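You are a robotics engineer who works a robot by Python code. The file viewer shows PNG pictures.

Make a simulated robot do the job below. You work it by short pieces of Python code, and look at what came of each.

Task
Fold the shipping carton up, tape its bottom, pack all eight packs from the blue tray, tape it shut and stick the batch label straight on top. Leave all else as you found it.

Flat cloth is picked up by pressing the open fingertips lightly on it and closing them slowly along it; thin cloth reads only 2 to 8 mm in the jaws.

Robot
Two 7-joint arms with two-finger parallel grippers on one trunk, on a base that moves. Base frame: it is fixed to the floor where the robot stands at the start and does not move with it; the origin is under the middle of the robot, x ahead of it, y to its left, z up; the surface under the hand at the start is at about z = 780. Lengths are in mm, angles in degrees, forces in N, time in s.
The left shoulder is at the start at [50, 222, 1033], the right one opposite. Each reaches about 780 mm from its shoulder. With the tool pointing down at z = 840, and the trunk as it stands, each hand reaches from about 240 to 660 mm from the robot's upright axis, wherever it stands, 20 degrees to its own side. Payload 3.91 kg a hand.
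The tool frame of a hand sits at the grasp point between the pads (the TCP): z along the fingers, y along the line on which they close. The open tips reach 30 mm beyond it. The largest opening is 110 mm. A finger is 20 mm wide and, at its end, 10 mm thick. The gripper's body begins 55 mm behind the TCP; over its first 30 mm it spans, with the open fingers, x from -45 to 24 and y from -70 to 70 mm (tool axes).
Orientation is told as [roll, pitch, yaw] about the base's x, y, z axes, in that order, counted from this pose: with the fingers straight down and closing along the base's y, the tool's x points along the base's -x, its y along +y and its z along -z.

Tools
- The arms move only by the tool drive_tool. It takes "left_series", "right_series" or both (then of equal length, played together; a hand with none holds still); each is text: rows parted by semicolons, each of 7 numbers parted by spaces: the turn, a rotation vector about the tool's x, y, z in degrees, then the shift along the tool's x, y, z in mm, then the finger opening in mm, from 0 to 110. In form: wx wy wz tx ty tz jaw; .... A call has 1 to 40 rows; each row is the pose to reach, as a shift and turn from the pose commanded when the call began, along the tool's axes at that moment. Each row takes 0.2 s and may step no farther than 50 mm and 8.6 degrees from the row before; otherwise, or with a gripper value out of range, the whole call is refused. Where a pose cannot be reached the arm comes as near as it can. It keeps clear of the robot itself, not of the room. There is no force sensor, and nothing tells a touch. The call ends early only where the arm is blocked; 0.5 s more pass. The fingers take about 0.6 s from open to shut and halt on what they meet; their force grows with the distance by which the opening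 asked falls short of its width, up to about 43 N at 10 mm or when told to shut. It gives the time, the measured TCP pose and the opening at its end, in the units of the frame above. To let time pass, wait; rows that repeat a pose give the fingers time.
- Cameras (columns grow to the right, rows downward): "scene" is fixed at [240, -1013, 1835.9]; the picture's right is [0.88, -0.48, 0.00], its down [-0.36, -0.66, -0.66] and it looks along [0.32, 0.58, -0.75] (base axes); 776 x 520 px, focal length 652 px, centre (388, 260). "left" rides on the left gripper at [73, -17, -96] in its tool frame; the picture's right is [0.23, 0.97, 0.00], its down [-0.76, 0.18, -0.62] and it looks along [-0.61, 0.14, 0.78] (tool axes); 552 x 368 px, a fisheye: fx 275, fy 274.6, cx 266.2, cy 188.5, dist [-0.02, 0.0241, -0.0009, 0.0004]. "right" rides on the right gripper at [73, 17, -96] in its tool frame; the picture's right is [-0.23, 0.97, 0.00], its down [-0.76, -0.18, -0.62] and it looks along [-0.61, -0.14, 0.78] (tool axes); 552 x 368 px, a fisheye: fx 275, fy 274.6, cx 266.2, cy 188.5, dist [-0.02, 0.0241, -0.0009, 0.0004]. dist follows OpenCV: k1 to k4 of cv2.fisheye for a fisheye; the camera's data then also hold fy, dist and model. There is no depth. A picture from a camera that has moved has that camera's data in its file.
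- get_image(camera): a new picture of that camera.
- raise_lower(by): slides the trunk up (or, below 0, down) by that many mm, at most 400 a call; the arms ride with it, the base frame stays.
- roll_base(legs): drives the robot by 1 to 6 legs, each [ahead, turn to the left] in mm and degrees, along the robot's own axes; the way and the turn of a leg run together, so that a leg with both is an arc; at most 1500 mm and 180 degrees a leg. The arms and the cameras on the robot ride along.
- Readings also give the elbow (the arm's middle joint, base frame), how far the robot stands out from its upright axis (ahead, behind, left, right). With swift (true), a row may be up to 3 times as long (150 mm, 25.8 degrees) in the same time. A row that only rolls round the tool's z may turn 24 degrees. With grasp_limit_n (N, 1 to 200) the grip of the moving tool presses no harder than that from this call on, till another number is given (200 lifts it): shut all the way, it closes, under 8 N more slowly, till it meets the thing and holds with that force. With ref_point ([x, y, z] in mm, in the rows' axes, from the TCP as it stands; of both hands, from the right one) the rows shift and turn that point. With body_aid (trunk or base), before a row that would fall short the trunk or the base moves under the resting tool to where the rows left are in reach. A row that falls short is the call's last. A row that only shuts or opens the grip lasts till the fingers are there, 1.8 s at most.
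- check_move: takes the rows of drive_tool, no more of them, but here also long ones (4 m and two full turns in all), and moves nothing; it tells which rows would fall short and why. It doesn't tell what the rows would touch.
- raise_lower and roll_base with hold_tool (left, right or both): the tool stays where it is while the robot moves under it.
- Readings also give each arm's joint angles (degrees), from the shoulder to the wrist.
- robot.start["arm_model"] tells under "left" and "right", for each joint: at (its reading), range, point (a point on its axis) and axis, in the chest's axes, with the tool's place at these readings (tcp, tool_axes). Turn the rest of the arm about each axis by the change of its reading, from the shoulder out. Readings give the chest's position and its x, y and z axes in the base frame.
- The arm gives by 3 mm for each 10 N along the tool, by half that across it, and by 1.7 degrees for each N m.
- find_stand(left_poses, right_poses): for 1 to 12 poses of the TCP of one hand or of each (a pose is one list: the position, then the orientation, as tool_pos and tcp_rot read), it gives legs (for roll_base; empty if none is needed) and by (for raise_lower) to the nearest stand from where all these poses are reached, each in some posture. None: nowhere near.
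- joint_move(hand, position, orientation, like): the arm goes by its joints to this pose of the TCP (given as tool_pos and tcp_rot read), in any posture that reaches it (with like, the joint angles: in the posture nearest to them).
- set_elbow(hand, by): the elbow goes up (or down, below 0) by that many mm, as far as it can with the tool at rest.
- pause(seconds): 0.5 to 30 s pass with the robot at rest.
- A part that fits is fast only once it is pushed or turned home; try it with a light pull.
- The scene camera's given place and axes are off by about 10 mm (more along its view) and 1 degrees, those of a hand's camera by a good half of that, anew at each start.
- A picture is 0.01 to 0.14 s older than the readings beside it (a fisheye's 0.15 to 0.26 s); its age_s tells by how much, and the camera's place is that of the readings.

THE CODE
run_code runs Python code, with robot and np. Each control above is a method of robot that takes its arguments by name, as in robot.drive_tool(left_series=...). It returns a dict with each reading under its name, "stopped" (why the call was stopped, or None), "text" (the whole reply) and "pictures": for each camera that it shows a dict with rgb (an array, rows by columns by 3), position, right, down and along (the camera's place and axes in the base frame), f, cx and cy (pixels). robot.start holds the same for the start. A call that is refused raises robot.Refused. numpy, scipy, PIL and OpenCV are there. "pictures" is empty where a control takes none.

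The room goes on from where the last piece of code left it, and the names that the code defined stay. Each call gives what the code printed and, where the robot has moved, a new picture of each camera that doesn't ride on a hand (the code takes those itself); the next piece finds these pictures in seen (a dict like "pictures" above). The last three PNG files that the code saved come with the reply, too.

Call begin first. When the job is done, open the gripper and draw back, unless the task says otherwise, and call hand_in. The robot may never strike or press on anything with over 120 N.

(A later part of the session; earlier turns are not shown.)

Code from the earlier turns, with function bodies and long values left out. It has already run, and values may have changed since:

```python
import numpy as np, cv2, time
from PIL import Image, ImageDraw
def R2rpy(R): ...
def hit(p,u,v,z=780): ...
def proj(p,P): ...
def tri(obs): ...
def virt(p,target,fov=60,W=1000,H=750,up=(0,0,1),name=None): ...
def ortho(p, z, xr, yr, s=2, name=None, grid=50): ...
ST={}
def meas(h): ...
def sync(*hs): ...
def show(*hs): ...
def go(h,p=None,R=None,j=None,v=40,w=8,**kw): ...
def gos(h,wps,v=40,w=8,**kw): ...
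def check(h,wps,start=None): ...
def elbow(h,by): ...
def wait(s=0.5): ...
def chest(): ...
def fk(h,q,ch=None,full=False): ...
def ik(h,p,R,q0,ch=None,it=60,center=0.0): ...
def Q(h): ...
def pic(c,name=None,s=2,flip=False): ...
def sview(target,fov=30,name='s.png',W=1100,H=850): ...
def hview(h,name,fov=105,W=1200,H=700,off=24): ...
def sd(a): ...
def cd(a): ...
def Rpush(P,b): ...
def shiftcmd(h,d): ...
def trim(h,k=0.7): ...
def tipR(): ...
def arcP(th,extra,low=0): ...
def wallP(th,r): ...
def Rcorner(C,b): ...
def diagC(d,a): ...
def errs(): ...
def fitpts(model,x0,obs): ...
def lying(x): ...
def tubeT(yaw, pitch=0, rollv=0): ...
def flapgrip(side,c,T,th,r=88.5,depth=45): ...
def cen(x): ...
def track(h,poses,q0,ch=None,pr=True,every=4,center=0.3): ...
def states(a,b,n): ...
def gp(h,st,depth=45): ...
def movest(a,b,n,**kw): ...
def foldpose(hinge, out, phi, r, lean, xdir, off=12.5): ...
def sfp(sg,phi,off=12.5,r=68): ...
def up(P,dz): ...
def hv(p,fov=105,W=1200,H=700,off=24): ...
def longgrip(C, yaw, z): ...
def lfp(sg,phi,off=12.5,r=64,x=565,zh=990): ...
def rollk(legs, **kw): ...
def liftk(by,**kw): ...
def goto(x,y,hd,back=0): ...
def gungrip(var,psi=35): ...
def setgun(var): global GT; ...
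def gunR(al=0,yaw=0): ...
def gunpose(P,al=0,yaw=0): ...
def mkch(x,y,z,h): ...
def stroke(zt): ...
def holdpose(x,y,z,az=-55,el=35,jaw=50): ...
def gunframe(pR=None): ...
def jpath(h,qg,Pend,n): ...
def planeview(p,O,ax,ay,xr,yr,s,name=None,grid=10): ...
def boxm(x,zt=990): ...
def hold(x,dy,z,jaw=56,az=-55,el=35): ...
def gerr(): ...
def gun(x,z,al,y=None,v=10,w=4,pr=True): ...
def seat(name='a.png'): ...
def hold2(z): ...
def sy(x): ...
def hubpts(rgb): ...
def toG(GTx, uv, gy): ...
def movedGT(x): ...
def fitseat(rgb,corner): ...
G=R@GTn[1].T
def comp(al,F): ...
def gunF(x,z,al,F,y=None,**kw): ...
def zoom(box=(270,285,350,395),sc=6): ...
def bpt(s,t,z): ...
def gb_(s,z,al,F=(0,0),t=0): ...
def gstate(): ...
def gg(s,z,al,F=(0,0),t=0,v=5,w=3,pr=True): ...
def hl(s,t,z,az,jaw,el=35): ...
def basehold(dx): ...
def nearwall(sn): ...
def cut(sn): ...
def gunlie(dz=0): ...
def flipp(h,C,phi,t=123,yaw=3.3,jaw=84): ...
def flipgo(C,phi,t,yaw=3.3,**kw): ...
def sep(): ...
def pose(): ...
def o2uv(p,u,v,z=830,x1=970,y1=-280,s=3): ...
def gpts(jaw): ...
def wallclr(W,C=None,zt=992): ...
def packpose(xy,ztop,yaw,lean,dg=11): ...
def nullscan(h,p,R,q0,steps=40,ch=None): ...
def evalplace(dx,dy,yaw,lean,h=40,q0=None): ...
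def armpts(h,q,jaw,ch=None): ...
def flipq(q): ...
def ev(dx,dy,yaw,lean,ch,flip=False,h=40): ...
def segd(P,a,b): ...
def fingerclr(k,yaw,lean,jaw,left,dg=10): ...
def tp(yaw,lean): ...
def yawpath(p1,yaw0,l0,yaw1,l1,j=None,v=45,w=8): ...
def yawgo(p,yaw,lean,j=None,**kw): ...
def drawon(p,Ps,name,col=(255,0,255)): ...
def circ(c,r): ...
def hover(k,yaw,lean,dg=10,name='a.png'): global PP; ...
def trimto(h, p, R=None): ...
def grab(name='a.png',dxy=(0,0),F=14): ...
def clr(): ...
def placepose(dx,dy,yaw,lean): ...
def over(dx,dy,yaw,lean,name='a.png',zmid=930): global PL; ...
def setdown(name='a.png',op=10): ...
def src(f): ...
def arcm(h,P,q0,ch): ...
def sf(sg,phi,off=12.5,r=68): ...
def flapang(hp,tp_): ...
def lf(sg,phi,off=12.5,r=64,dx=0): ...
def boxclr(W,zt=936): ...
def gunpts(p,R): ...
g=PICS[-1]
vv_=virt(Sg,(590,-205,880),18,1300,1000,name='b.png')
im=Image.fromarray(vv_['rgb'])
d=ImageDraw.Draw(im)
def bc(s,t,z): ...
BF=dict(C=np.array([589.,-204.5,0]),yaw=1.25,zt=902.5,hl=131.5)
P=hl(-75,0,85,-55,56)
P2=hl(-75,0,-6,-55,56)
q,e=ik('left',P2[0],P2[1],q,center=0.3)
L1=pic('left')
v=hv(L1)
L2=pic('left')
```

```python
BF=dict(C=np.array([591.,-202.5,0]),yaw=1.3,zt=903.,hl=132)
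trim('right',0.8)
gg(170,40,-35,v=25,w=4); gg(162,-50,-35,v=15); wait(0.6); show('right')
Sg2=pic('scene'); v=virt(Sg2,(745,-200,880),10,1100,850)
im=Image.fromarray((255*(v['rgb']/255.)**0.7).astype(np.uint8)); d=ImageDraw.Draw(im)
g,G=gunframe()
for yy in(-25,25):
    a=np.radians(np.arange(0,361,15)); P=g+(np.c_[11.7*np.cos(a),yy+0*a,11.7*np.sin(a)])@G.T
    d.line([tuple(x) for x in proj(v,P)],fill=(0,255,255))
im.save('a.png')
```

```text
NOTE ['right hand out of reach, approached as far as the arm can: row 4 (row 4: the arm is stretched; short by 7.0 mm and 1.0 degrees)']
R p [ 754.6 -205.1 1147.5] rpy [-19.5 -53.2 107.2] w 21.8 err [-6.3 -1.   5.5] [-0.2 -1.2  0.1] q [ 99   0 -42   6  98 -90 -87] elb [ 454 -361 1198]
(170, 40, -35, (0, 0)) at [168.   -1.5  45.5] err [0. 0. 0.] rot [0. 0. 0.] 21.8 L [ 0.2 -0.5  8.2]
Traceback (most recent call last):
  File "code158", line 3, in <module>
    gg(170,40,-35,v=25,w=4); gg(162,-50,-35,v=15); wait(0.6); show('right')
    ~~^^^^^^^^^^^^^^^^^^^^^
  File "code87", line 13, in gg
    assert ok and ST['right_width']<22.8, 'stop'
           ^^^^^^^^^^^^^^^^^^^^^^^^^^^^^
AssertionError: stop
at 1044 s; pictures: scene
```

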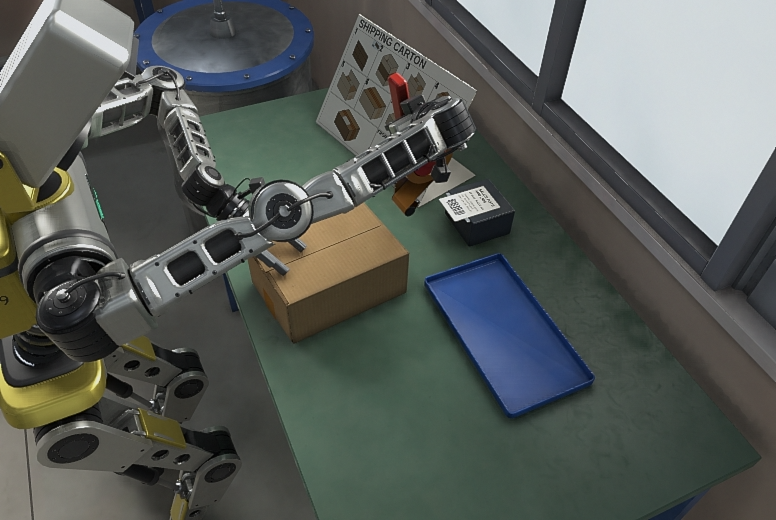

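```python
print(pose(),ST['chest position'])
for dx in(0,25):
    c,C=chest(); ch=(c+[dx,0,0],C); q=Q('right'); q[3]=25; s=''
    for a in[(160,20,-35),(156,-52,-35),(144,-52,-35,(4,0)),(141,5,-35,(3,3)),(115,11,-18,(0,8)),(100,11,0,(0,7)),(0,11,0,(0,7))]:
        p,R,j=gb_(*a); q,e=ik('right',p,R,q,ch); s+=' %s:q4=%.0f e%.0f'%(a[:3],q[3],e)
    print(dx,s)
```

```text
[124.3, -141.1, -1.9] [118.7, -142.8, 1136.2]
0  (160, 20, -35):q4=26 e0 (156, -52, -35):q4=36 e0 (144, -52, -35):q4=48 e0 (141, 5, -35):q4=46 e0 (115, 11, -18):q4=91 e0 (100, 11, 0):q4=118 e0 (0, 11, 0):q4=140 e0
25  (160, 20, -35):q4=46 e0 (156, -52, -35):q4=52 e0 (144, -52, -35):q4=60 e0 (141, 5, -35):q4=59 e0 (115, 11, -18):q4=98 e0 (100, 11, 0):q4=124 e0 (0, 11, 0):q4=143 e13
at 1044 s; pictures: none, as the robot has not moved
```

```python
gg(158,20,-35,v=10); wait(0.5); trim('right',0.7); gg(157,-50,-35,v=12); wait(0.6); show('right')
def rollview(name='a.png',fov=9,tgt=None):
    g,G=gunframe(); Sg2=pic('scene'); v=virt(Sg2,g+[-10,0,15] if tgt is None else tgt,fov,1100,850)
    im=Image.fromarray((255*(v['rgb']/255.)**0.7).astype(np.uint8)); d=ImageDraw.Draw(im)
    for yy in(-25,25):
        a=np.radians(np.arange(0,361,15)); P=g+(np.c_[11.7*np.cos(a),yy+0*a,11.7*np.sin(a)])@G.T
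        d.line([tuple(x) for x in proj(v,P)],fill=(0,255,255))
    im.save(name); return v
rollview()
hview('left','b.png')
```

```text
(158, 20, -35, (0, 0)) at [158.8   1.5  18.8] err [ 0.7  1.5 -1.2] rot [0.1 0.2 0.2] 21.8 L [ 0.1 -0.5  8.2]
(157, -50, -35, (0, 0)) at [157.7  -0.4 -50.3] err [ 0.7 -0.4 -0.3] rot [0.1 0.2 0.3] 21.8 L [ 0.2 -0.6  8.2]
R p [ 749.3 -205.2 1051.7] rpy [-17.3 -53.9 105.6] w 21.8 err [ 1.4 -0.8 -0.3] [0.1 0.2 0.3] q [ 78   9 -40  34  95 -84 -80] elb [ 454 -407 1100]
at 1048 s; pictures: scene, a.png, b.png
```

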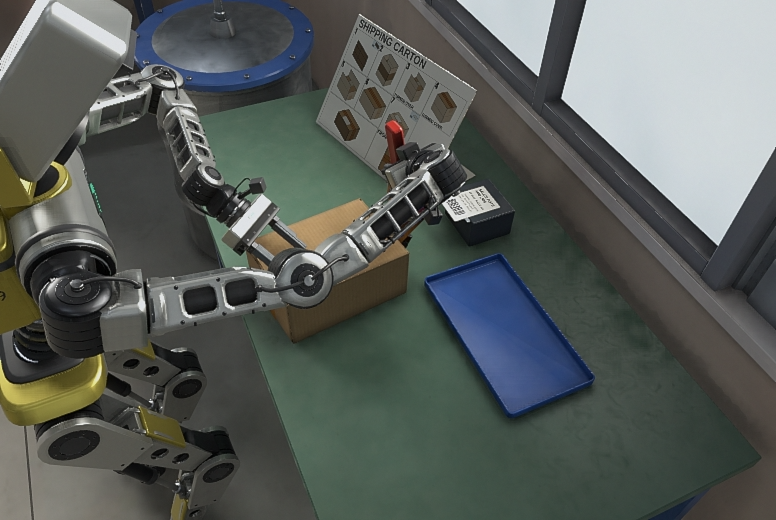

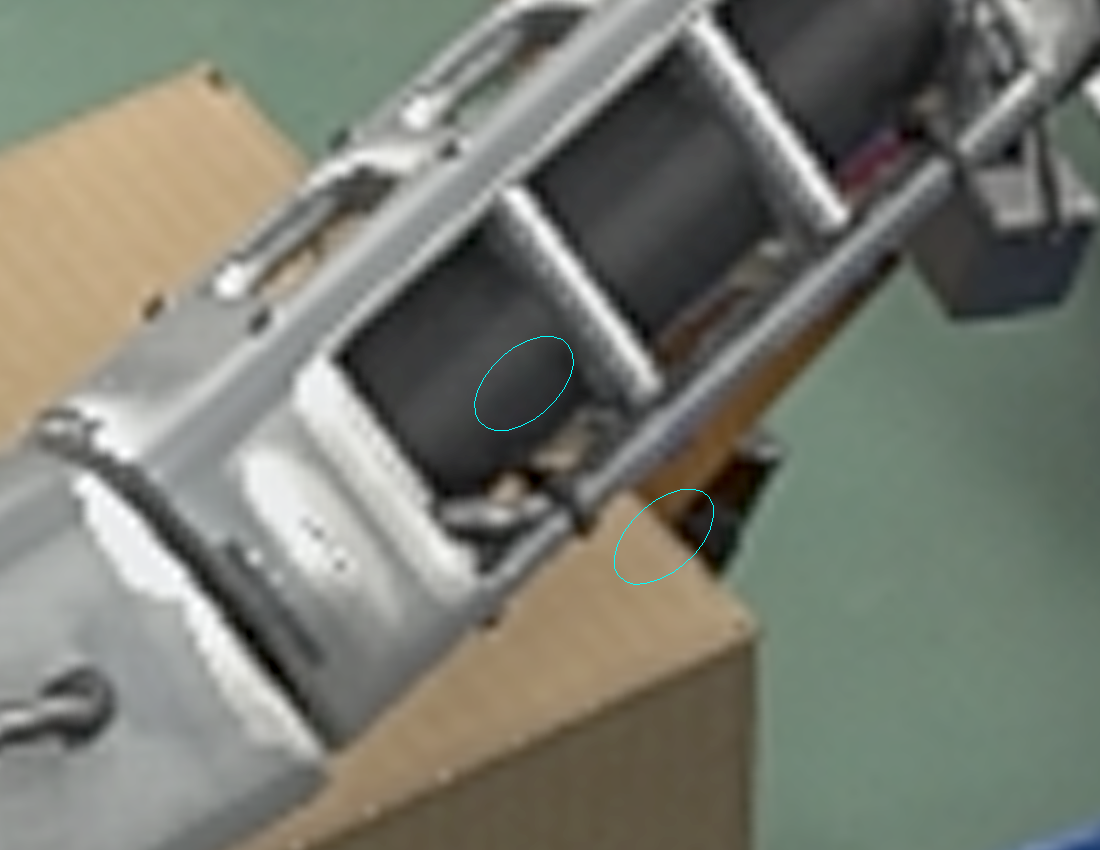

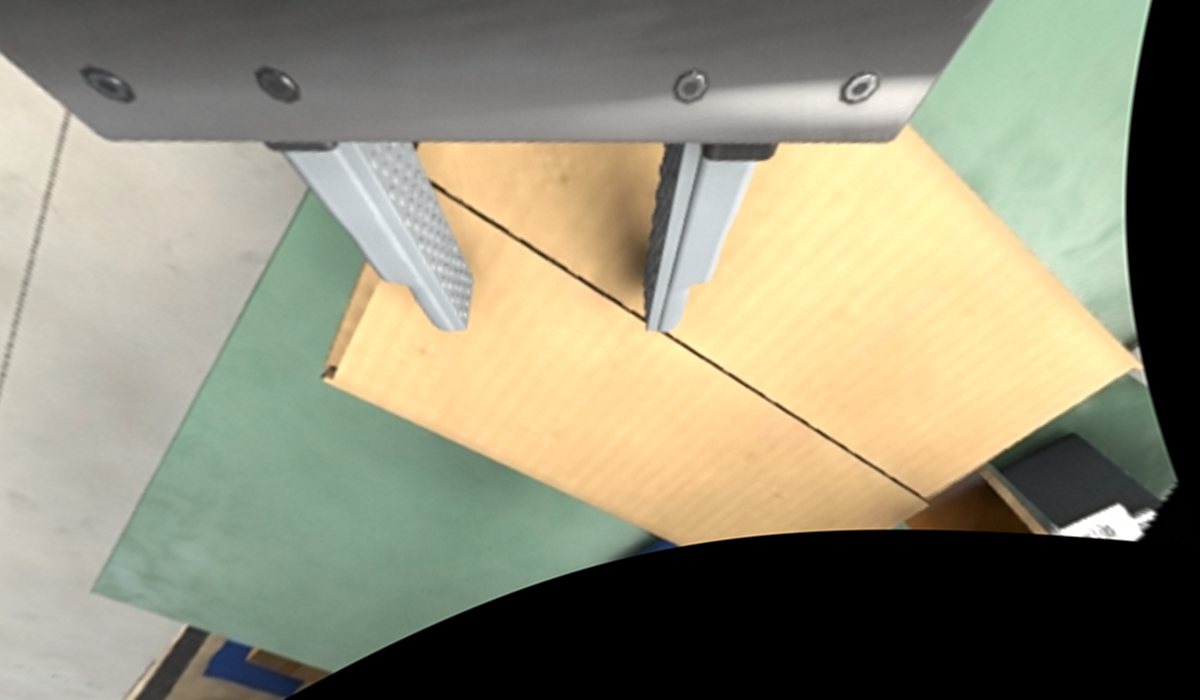

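```python
gg(149,-52,-35,v=3); gg(146,-52,-35,v=2); gg(143.7,-52,-35,v=2); gg(143.7,-52,-35,(2,0),v=2); gg(143.7,-52,-35,(4,0),v=2)
wait(0.5); print(gstate(),errs()); hview('left','b.png')
```

```text
(149, -52, -35, (0, 0)) at [148.5  -1.  -52.5] err [-0.5 -1.  -0.5] rot [0.1 0.2 0.3] 21.8 L [ 0.2 -0.6  8.2]
(146, -52, -35, (0, 0)) at [146.3   0.2 -52.2] err [ 0.3  0.2 -0.2] rot [0.1 0.2 0.3] 21.8 L [ 0.2 -0.6  8.2]
(143.7, -52, -35, (0, 0)) at [144.1  -1.1 -51.8] err [ 0.4 -1.1  0.2] rot [-0.   0.1  0. ] 21.8 L [ 0.2 -0.6  8.2]
(143.7, -52, -35, (2, 0)) at [143.1  -2.7 -52.3] err [ 2.2 -2.6 -0.3] rot [ 0.  -0.1 -0.3] 21.8 L [ 0.2 -0.6  8.2]
(143.7, -52, -35, (4, 0)) at [143.8  -0.5 -52.3] err [ 5.6 -0.4 -0.3] rot [ 0.2 -0.9 -0.6] 21.8 L [ 0.3 -0.6  8.2]
(array([143.8,  -0.6, -52.2]), array([ 5.6, -0.5, -0.2]), array([ 0.2, -0.9, -0.6])) [array([ 0.3, -0.6,  8.2]), array([-0.9, -0.8, -0.2]), array([ 2.3, -1.3, -0.3]), array([ 0.2, -0.9, -0.6])]
at 1054 s; pictures: scene, b.png
```

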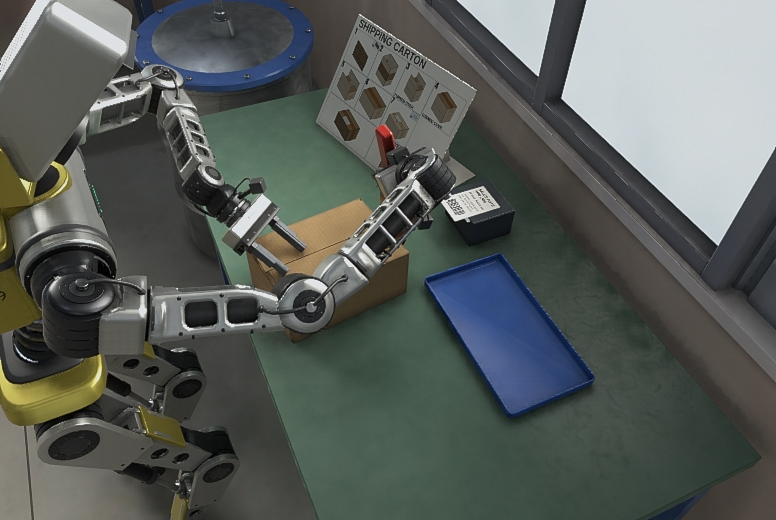

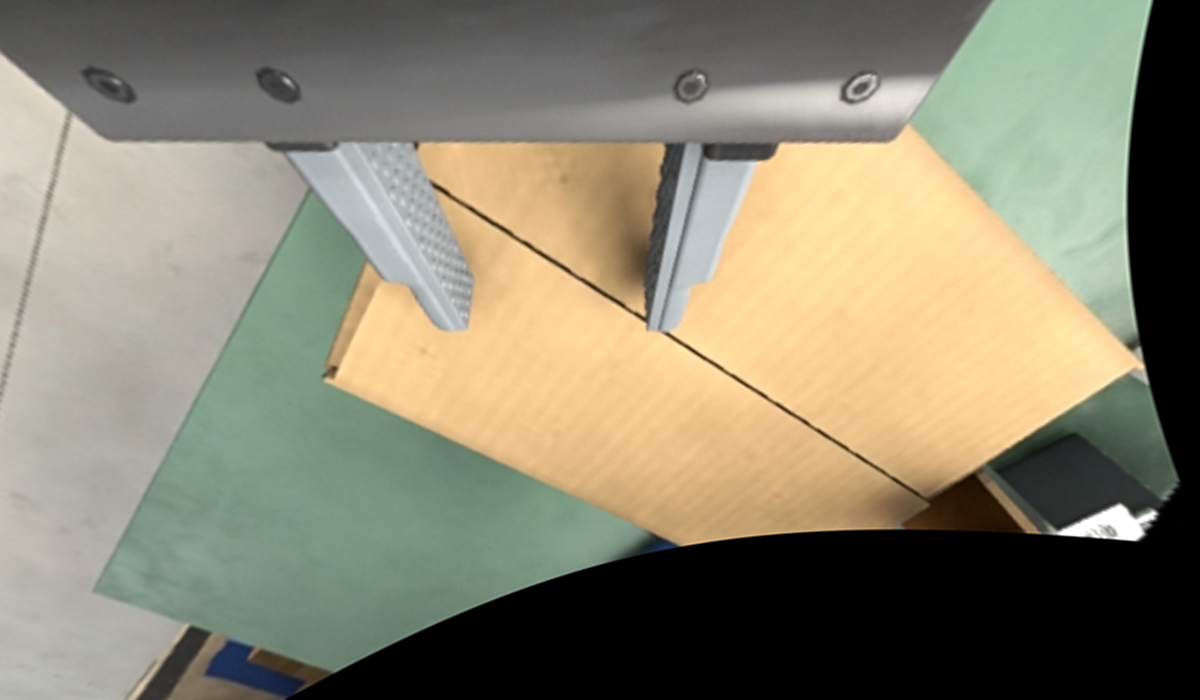

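```python
gg(143.7,-54,-35,(4.6,0),v=2)
gg(143.7,-30,-35,(4.6,0),v=3); gg(143.7,-6,-35,(4.6,0),v=3)
gg(141,5,-35,(3,3),v=2); gg(136,10,-35,(1,6),v=2); gg(128,11,-33,(0,8),v=2)
gg(115,11,-18,(0,8),v=3,w=3); gg(100,11,0,(0,7),v=3,w=3)
wait(0.5); hview('left','b.png'); sview((680,-200,900),12,'a.png')
```

```text
(143.7, -54, -35, (4.6, 0)) at [143.5  -1.6 -52.9] err [ 6.2 -1.4  1.1] rot [ 0.2 -1.  -0.3] 21.8 L [ 0.3 -0.6  8.2]
(143.7, -30, -35, (4.6, 0)) at [143.8  -0.2 -30.5] err [ 6.5 -0.  -0.5] rot [ 0.1 -0.7 -0.3] 21.8 L [ 0.4 -0.6  8.2]
(143.7, -6, -35, (4.6, 0)) at [143.9  -0.9  -6.1] err [ 6.6 -0.8 -0.1] rot [ 0.1 -0.8 -0.3] 21.8 L [ 0.4 -0.6  8.2]
(141, 5, -35, (3, 3)) at [140.6  -0.4   4.9] err [ 3.7 -0.3  0.5] rot [ 0.1 -0.4 -0.3] 21.8 L [ 0.4 -0.6  8.2]
(136, 10, -35, (1, 6)) at [137.2  -0.7   9.4] err [ 2.6 -0.7  0.6] rot [ 0.1 -0.1 -0.3] 21.8 L [ 0.4 -0.6  8.2]
(128, 11, -33, (0, 8)) at [134.8  -1.2  12.2] err [ 7.1 -1.   2.8] rot [-0.  -1.1 -0.2] 21.8 L [ 0.3 -0.5  8.2]
(115, 11, -18, (0, 8)) at [116.8  -0.5  13.3] err [ 4.4 -0.4  4.7] rot [ 0.3 -0.7 -0.3] 21.8 L [-0.3 -0.5  8.2]
(100, 11, 0, (0, 7)) at [99.  -1.2 11. ] err [ 2.9 -1.1  4.1] rot [ 0.1 -1.1 -0.4] 21.8 L [-0.2 -0.5  8.2]
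at 1074 s; pictures: scene, b.png, a.png
```

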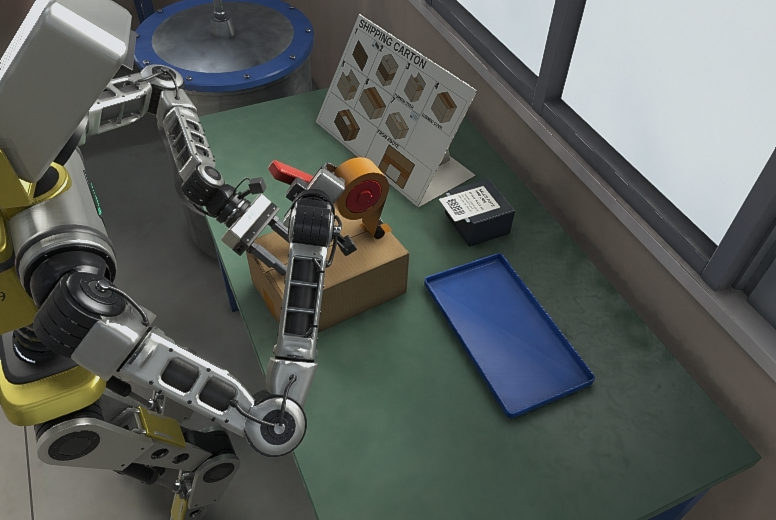

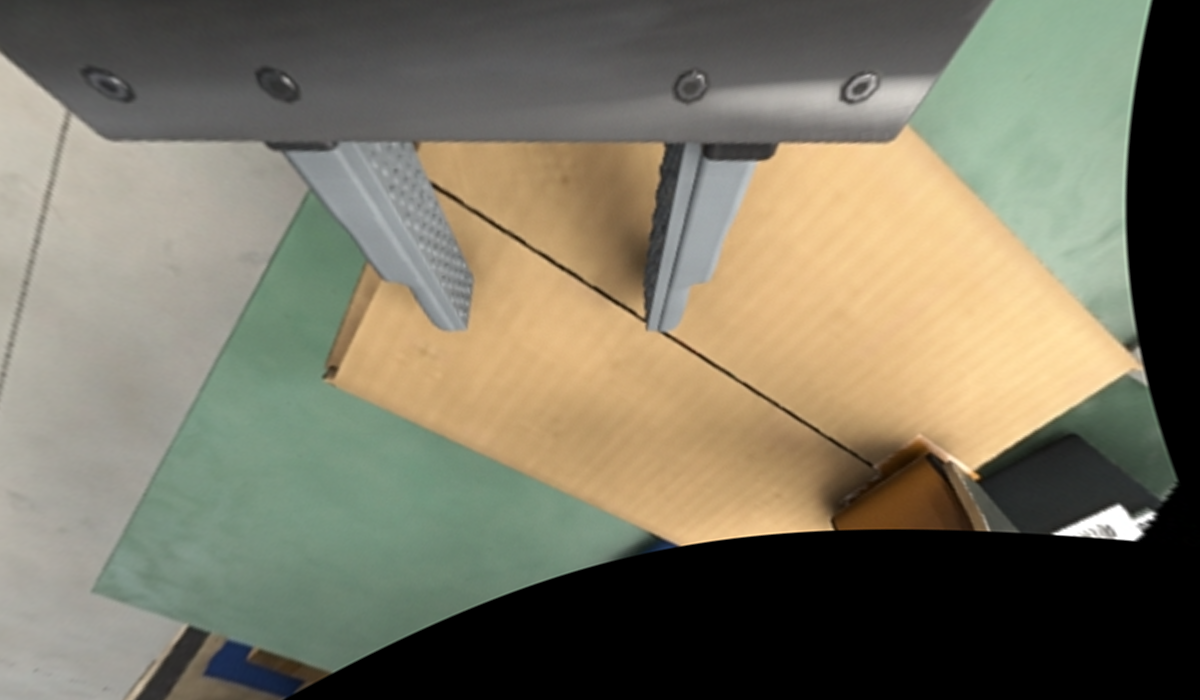

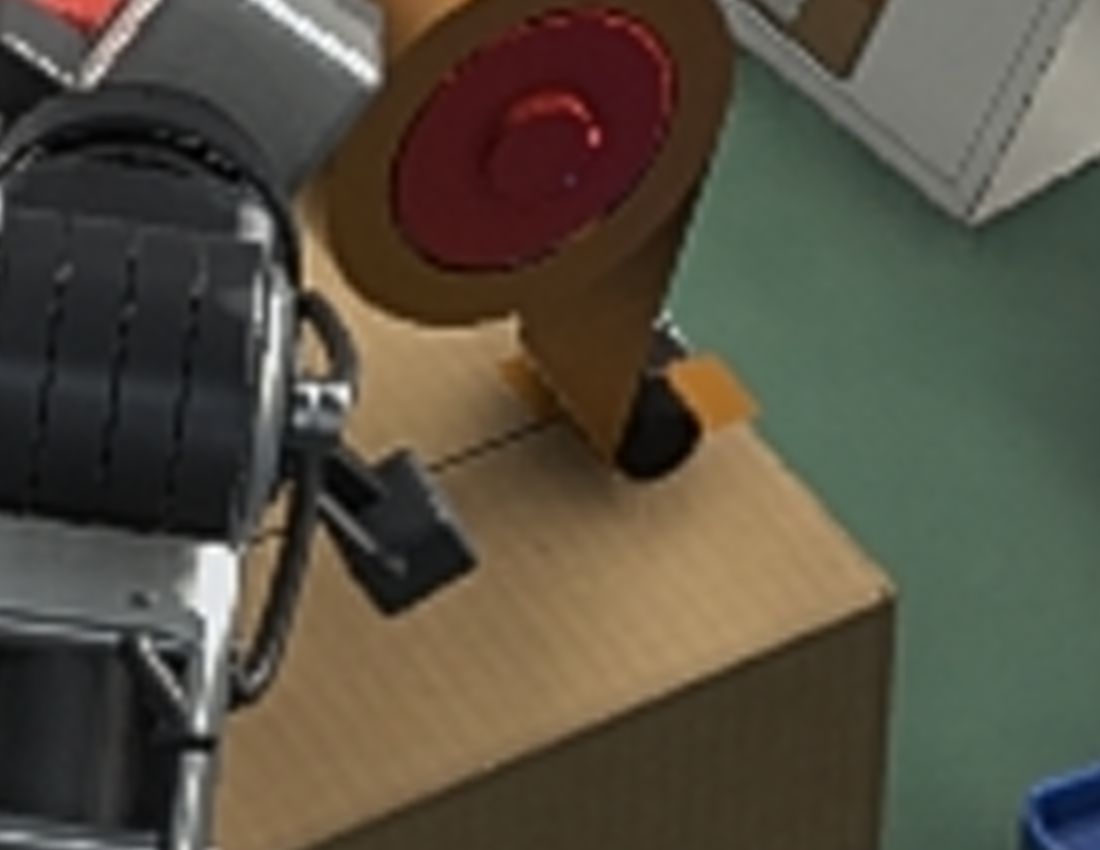

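```python
def dense(h,p,R,jaw):
    P=[]
    for x in np.linspace(-45,24,6):
        for y in np.linspace(-70,70,12):
            for z in(-55,-70,-85): P.append((x,y,z,0))
    cy=17 if h=='right' else -17
    P+=[(73,cy,-96,24),(50,cy,-115,10)]
    for s in(-1,1):
        for z in np.linspace(-50,24,8): P.append((0,s*(jaw/2+7),z,12))
    P+=[(0,0,-110,45),(0,0,-150,45),(0,0,-189,52)]
    P=np.array(P,float); return np.c_[p+P[:,:3]@R.T,P[:,3]]
GP2=[(0,y,0,13) for y in(-20,0,20)]+[(21+42*cd(a),y,115+42*sd(a),14) for a in range(0,360,20) for y in(-14,14)]+[(90+t*0.7,5,138+t*0.71,17) for t in range(0,120,12)]+[(t*0.55,-27,t*0.75,14) for t in range(0,200,15)]
GP2=np.array(GP2,float)
def gunp(p,R): g,G=gunframe((p,R)); return np.c_[g+GP2[:,:3]@G.T,GP2[:,3]]
def mind(A,B): return (np.linalg.norm(A[:,None,:3]-B[None,:,:3],axis=2)-A[:,None,3]-B[None,:,3]).min()
Lp=dense('left',*meas('left'),56); q=Q('right')
for s in(100,80,60,40,30,20,10,0):
    p,R,j=gb_(s,11,0); q,e=ik('right',p,R,q); print(s,'gun %.0f hand %.0f'%(mind(gunp(p,R),Lp),mind(dense('right',p,R,22),Lp)),np.round(q),round(e))
```

```text
100 gun 56 hand 53 [ 46.  37. -32. 117.  80. -61. -62.] 0
80 gun 38 hand 36 [ 44.  39. -32. 122.  79. -61. -59.] 0
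60 gun 21 hand 21 [ 43.  41. -31. 126.  78. -61. -56.] 0
40 gun 5 hand 10 [ 41.  43. -30. 131.  77. -60. -53.] 0
30 gun -0 hand 7 [ 40.  44. -29. 133.  77. -60. -52.] 0
20 gun -5 hand 6 [ 39.  45. -29. 135.  76. -60. -51.] 0
10 gun -9 hand 8 [ 38.  46. -28. 137.  76. -60. -49.] 0
0 gun -9 hand 11 [ 37.  46. -28. 139.  75. -60. -48.] 0
at 1074 s; pictures: none, as the robot has not moved
```

```python
gg(80,11,0,(0,7.3),v=4); gg(58,11,0,(0,7.5),v=4)
wait(0.5); sview((660,-200,900),12,'a.png')
go('left',*hl(-75,0,4,-55,56),v=3); go('left',*hl(-75,0,12,-55,56),v=3); wait(1.0); print(gstate(),errs())
hview('left','b.png'); sview((500,-200,900),12,'c.png')
```

```text
(80, 11, 0, (0, 7.3)) at [81.5 -1.4 12.1] err [ 5.6 -1.3  5.3] rot [ 0.  -1.3 -0.5] 21.8 L [-0.2 -0.5  8.2]
(58, 11, 0, (0, 7.5)) at [60.6 -0.6 11. ] err [ 6.7 -0.4  4.4] rot [ 0.2 -1.6 -0.4] 21.8 L [-0.2 -0.5  8.2]
L p [ 504.  -188.2  932.2] rpy [  0.   55.  126.4] w 56.1 err [-0.9  0.8 -0.2] [0.  0.  0.1] q [  74   34  -97  127 -157   50   62] elb [ 425  225 1072]
L p [ 505.  -189.6  940.5] rpy [  0.   55.  126.4] w 56.1 err [ 0.1 -0.6  0.1] [0.  0.  0.1] q [  75   34  -97  128 -156   50   62] elb [ 426  224 1074]
(array([60.6, -0.5, 11. ]), array([ 6.7, -0.3,  4.4]), array([ 0.2, -1.5, -0.4])) [array([-0.2, -0.5,  0.3]), array([0. , 0. , 0.1]), array([ 2.5, -0.1,  1.4]), array([ 0.2, -1.5, -0.4])]
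at 1080 s; pictures: scene, a.png, b.png, c.png
```

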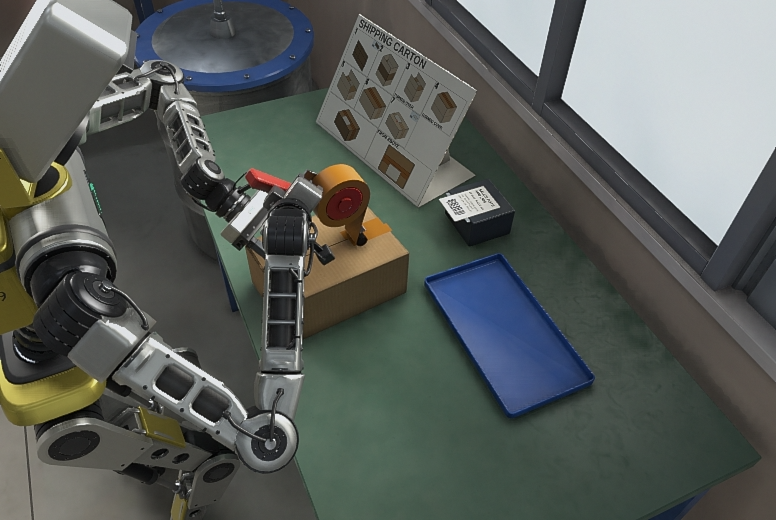

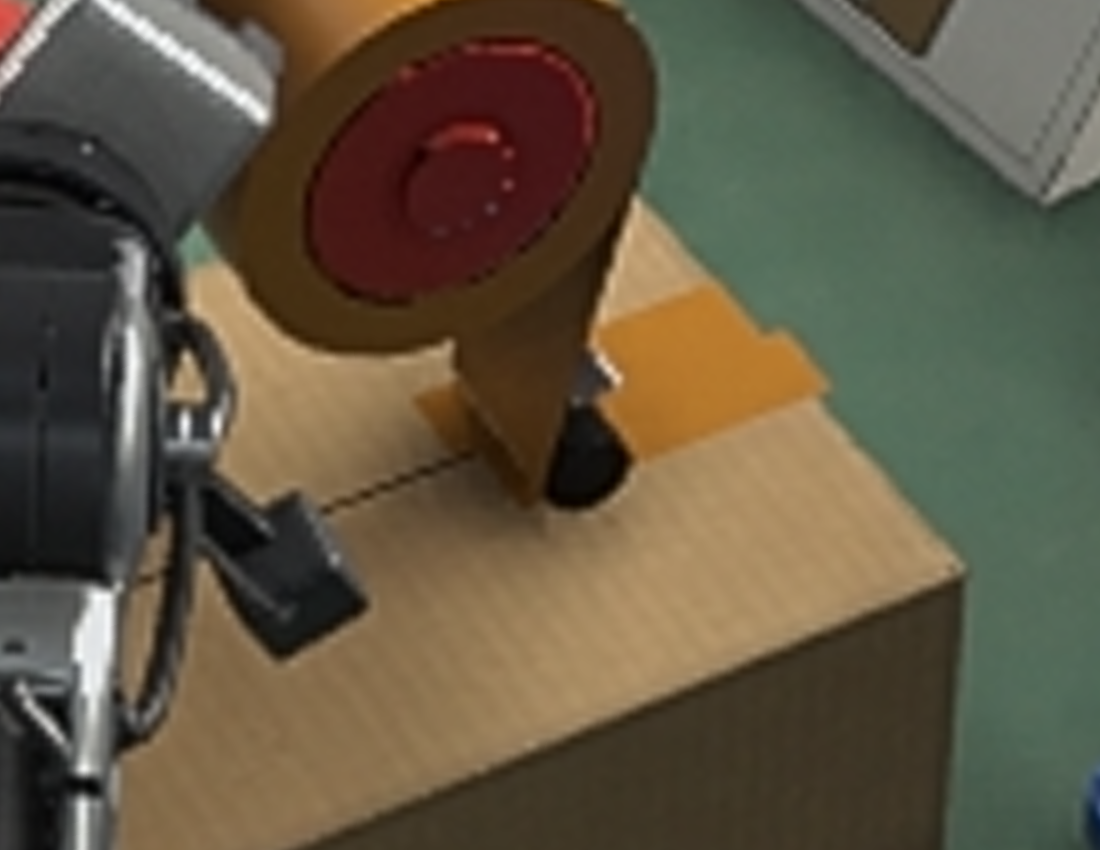

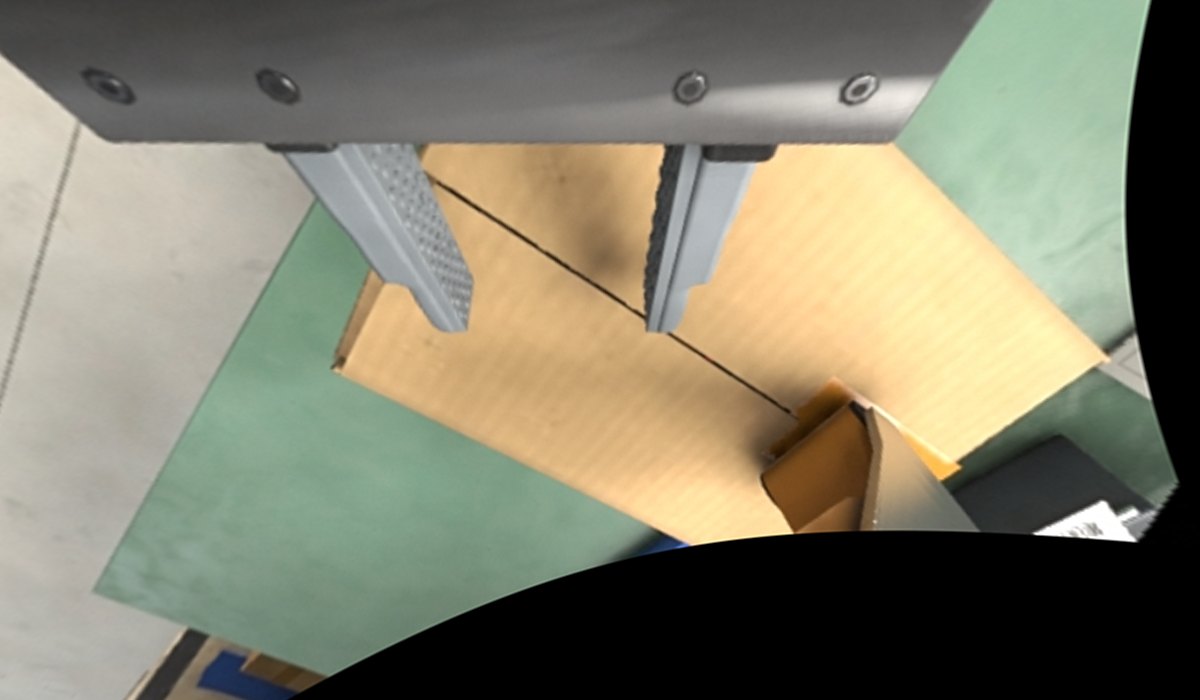

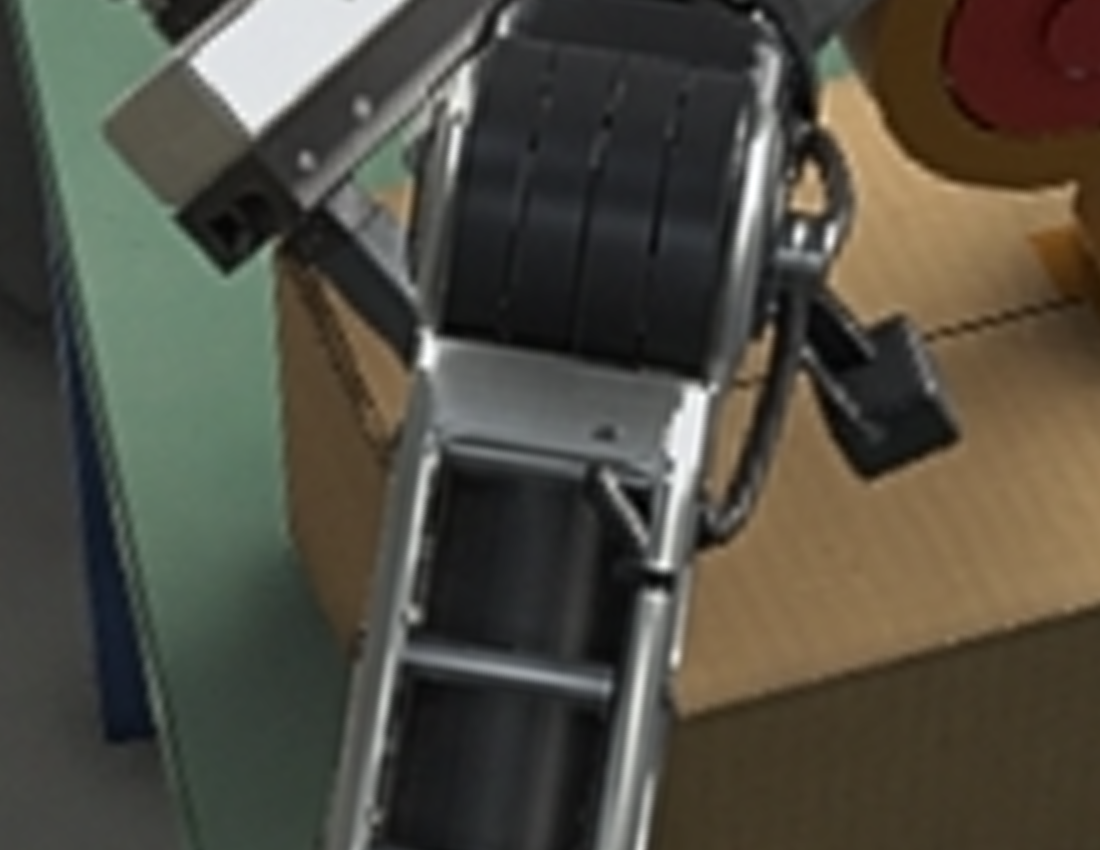

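```python
P=hl(-35,68,-8,-72,84); Lp=dense('left',P[0],P[1],84)
for s,z,al in[(58,11,0),(20,11,0),(-20,11,0),(-60,11,0),(-100,11,0),(-130,11,10),(-143,-20,10),(-143,-58,10),(-150,-55,-20)]:
    p,R,j=gb_(s,z,al); print(s,'gun %.0f hand %.0f'%(mind(gunp(p,R),Lp),mind(dense('right',p,R,22),Lp)),end=' | ')
print()
gos('left',[hl(-80,45,16,-60,60),hl(-35,68,18,-72,84)],v=20,w=5)
basehold(-215); show(); print(gstate())
```

```text
58 gun 44 hand 80 | 20 gun 30 hand 90 | -20 gun 33 hand 105 | -60 gun 8 hand 118 | -100 gun 6 hand 140 | -130 gun 29 hand 165 | -143 gun 45 hand 164 | -143 gun 55 hand 155 | -150 gun 25 hand 108 | 
L p [ 547.6 -119.2  944.4] rpy [ -0.1  55.  109.3] w 84.0 err [-0.6 -1.7 -2. ] [ 0.  -0.1  0.1] q [ 106   42 -129  118 -113    5   22] elb [ 405  262 1199]
None [-92.8, -137.1, -1.5] []
left [ 1.9  0.9 -0.1]
right [-0.2  0.1  2.6]
L p [ 549.5 -118.3  944.3] rpy [ -0.1  55.1 109.1] w 84.0 err [-0.6 -0.8 -2.1] [-0.1 -0.1 -0.1] q [ 101    9 -148   50 -149  -41   82] elb [ 258  114 1187]
R p [ 532.6 -209.1 1076.3] rpy [-61.7 -34.5 137.1] w 21.8 err [2.1 0.3 3.8] [ 0.2 -1.2 -0.3] q [ 64  20 -35  68  88 -63 -93] elb [ 209 -456 1034]
(array([59.2,  0.2, 12.9]), array([5.6, 0.3, 6.3]), array([ 0.2, -1.2, -0.3]))
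at 1088 s; pictures: scene
```

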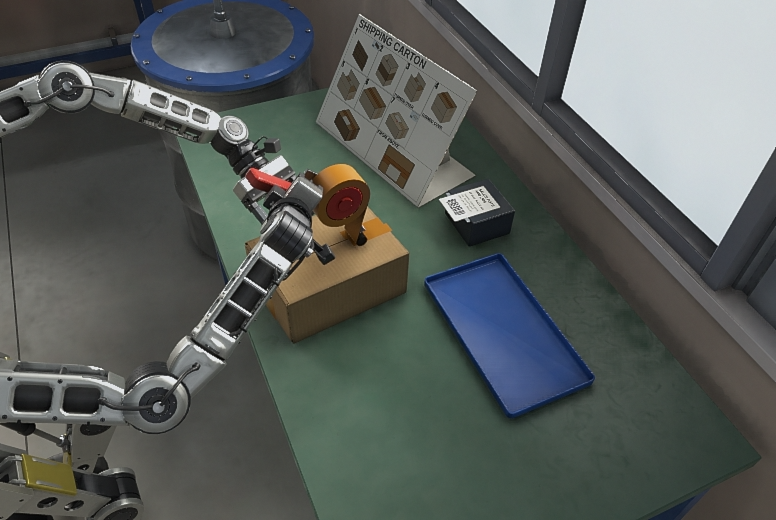

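```python
P=hl(-35,71,-8,-77,84)
for q in nullscan('left',P[0],P[1],ik('left',P[0],P[1],Q('left'))[0])[::3]: print(np.round(q).astype(int),np.round(fk('left',q,None,True)[2][3]))
check('left',[hl(-35,71,10,-77,84),P])
print(Q('left'))
```

```text
[  93   10 -139   40 -162  -48   84] [ 258.  113. 1144.]
every row is in reach
[ 101.1    9.3 -147.8   50.4 -149.3  -40.9   82.3]
at 1088 s; pictures: scene
```

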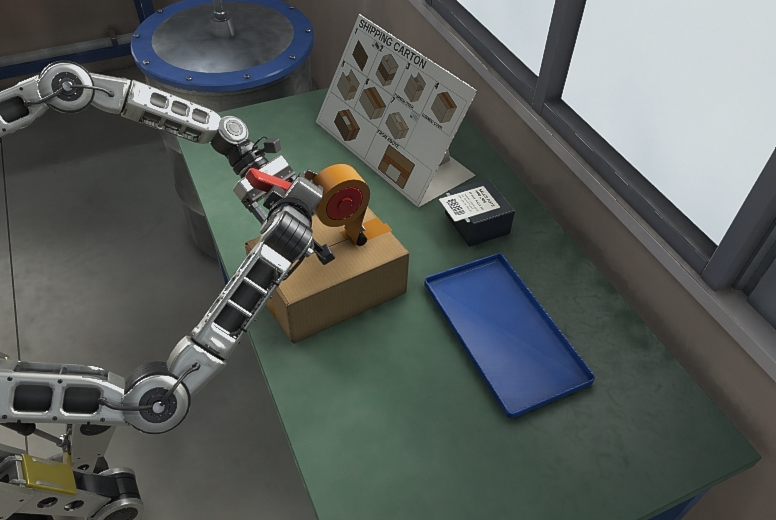

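```python
trim('left',0.8)
go('left',*hl(-35,71,3,-73,84),v=6,w=2,quiet=True); go('left',*hl(-35,71,-7,-73,84),v=3); 
for s in(30,0): gg(s,11,0,(0,7.3),v=4)
wait(0.5); sview((630,-200,900),14,'a.png'); hview('left','b.png')
```

```text
L p [ 551.  -114.5  930.1] rpy [ -0.1  56.  108.4] w 84.0 err [ 2.5 -0.1  8.7] [-0.9 -0.4  0.2] q [  98    9 -147   47 -149  -42   80] elb [ 260  113 1171]
(30, 11, 0, (0, 7.3)) at [33.1  0.6 11.9] err [7.1 0.8 5.2] rot [ 0.1 -1.4 -0.4] 21.8 L [ 2.3 -0.1  8.6]
(0, 11, 0, (0, 7.3)) at [ 5.  -0.8 11.5] err [ 9.  -0.6  4.8] rot [ 0.3 -1.7 -0.4] 21.8 L [2.2 0.  8.6]
at 1095 s; pictures: scene, a.png, b.png
```

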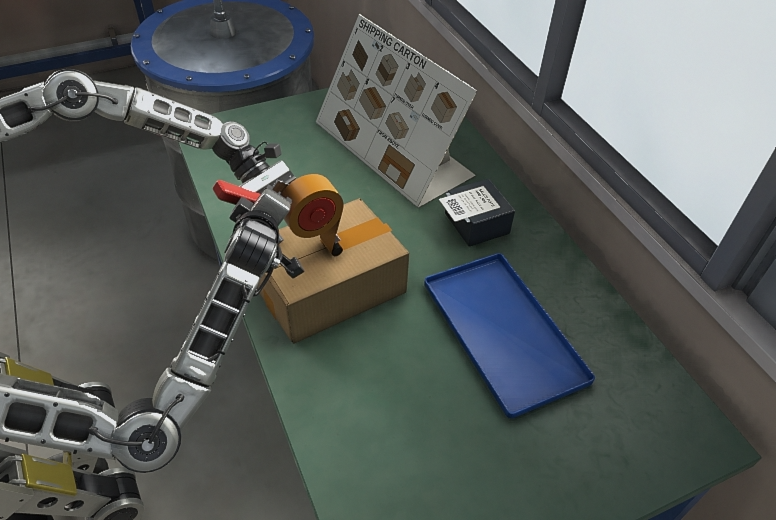

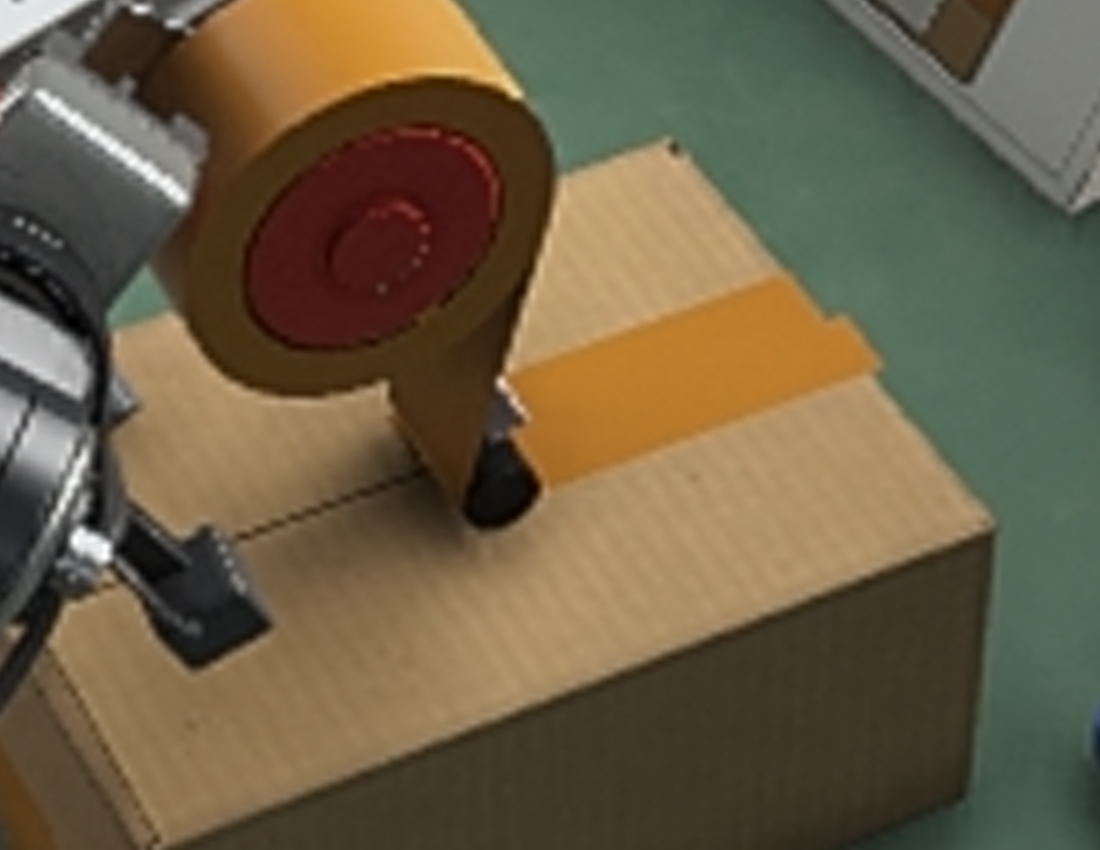

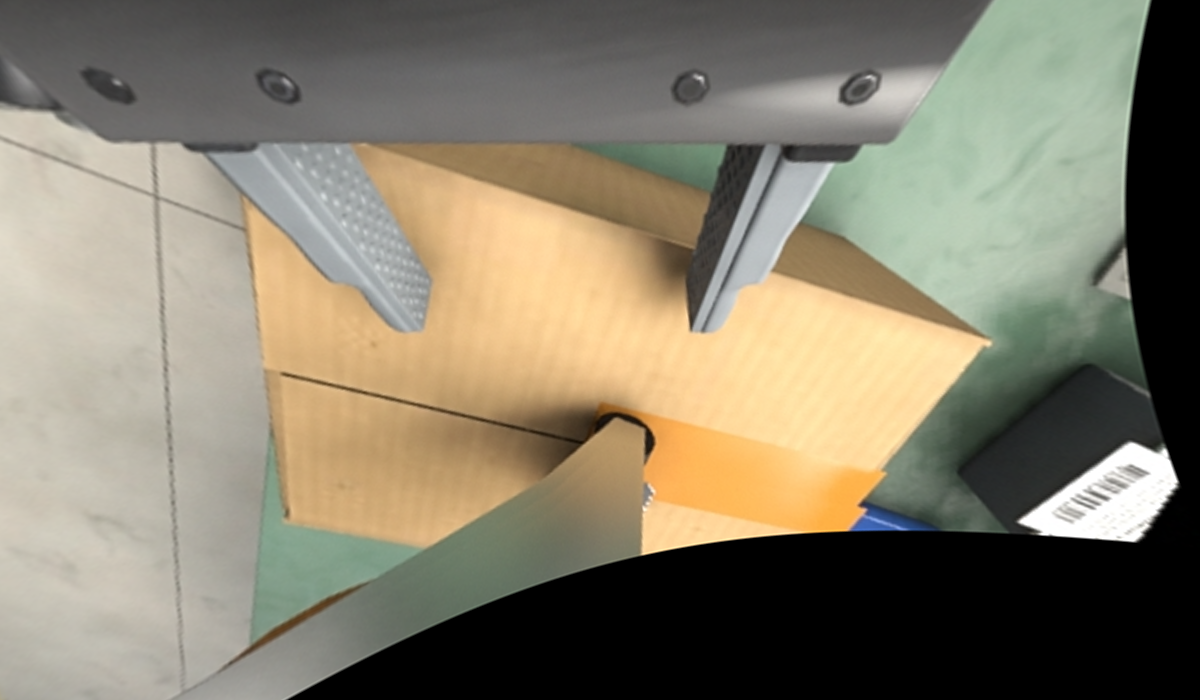

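```python
for s in(-35,-70,-100): gg(s,11,0,(0,7.3),v=4)
wait(0.5); sview((560,-200,900),14,'a.png'); L3=pic('left'); Image.fromarray(hv(L3)['rgb']).save('b.png')
ortho(L3,903,(430,750),(-320,-90),s=3,name='c.png',grid=20)
```

```text
(-35, 11, 0, (0, 7.3)) at [-30.5  -0.1  12.7] err [8.5 0.1 6. ] rot [ 0.2 -1.9 -0.3] 21.8 L [2.1 0.  8.6]
(-70, 11, 0, (0, 7.3)) at [-65.8  -0.5  11.9] err [ 8.3 -0.3  5.2] rot [ 0.3 -2.1 -0.4] 21.8 L [2.  0.  8.6]
(-100, 11, 0, (0, 7.3)) at [-95.2   1.1  12.3] err [8.8 1.3 5.6] rot [ 0.3 -2.3 -0.3] 21.8 L [2.  0.  8.6]
at 1102 s; pictures: scene, a.png, b.png, c.png
```

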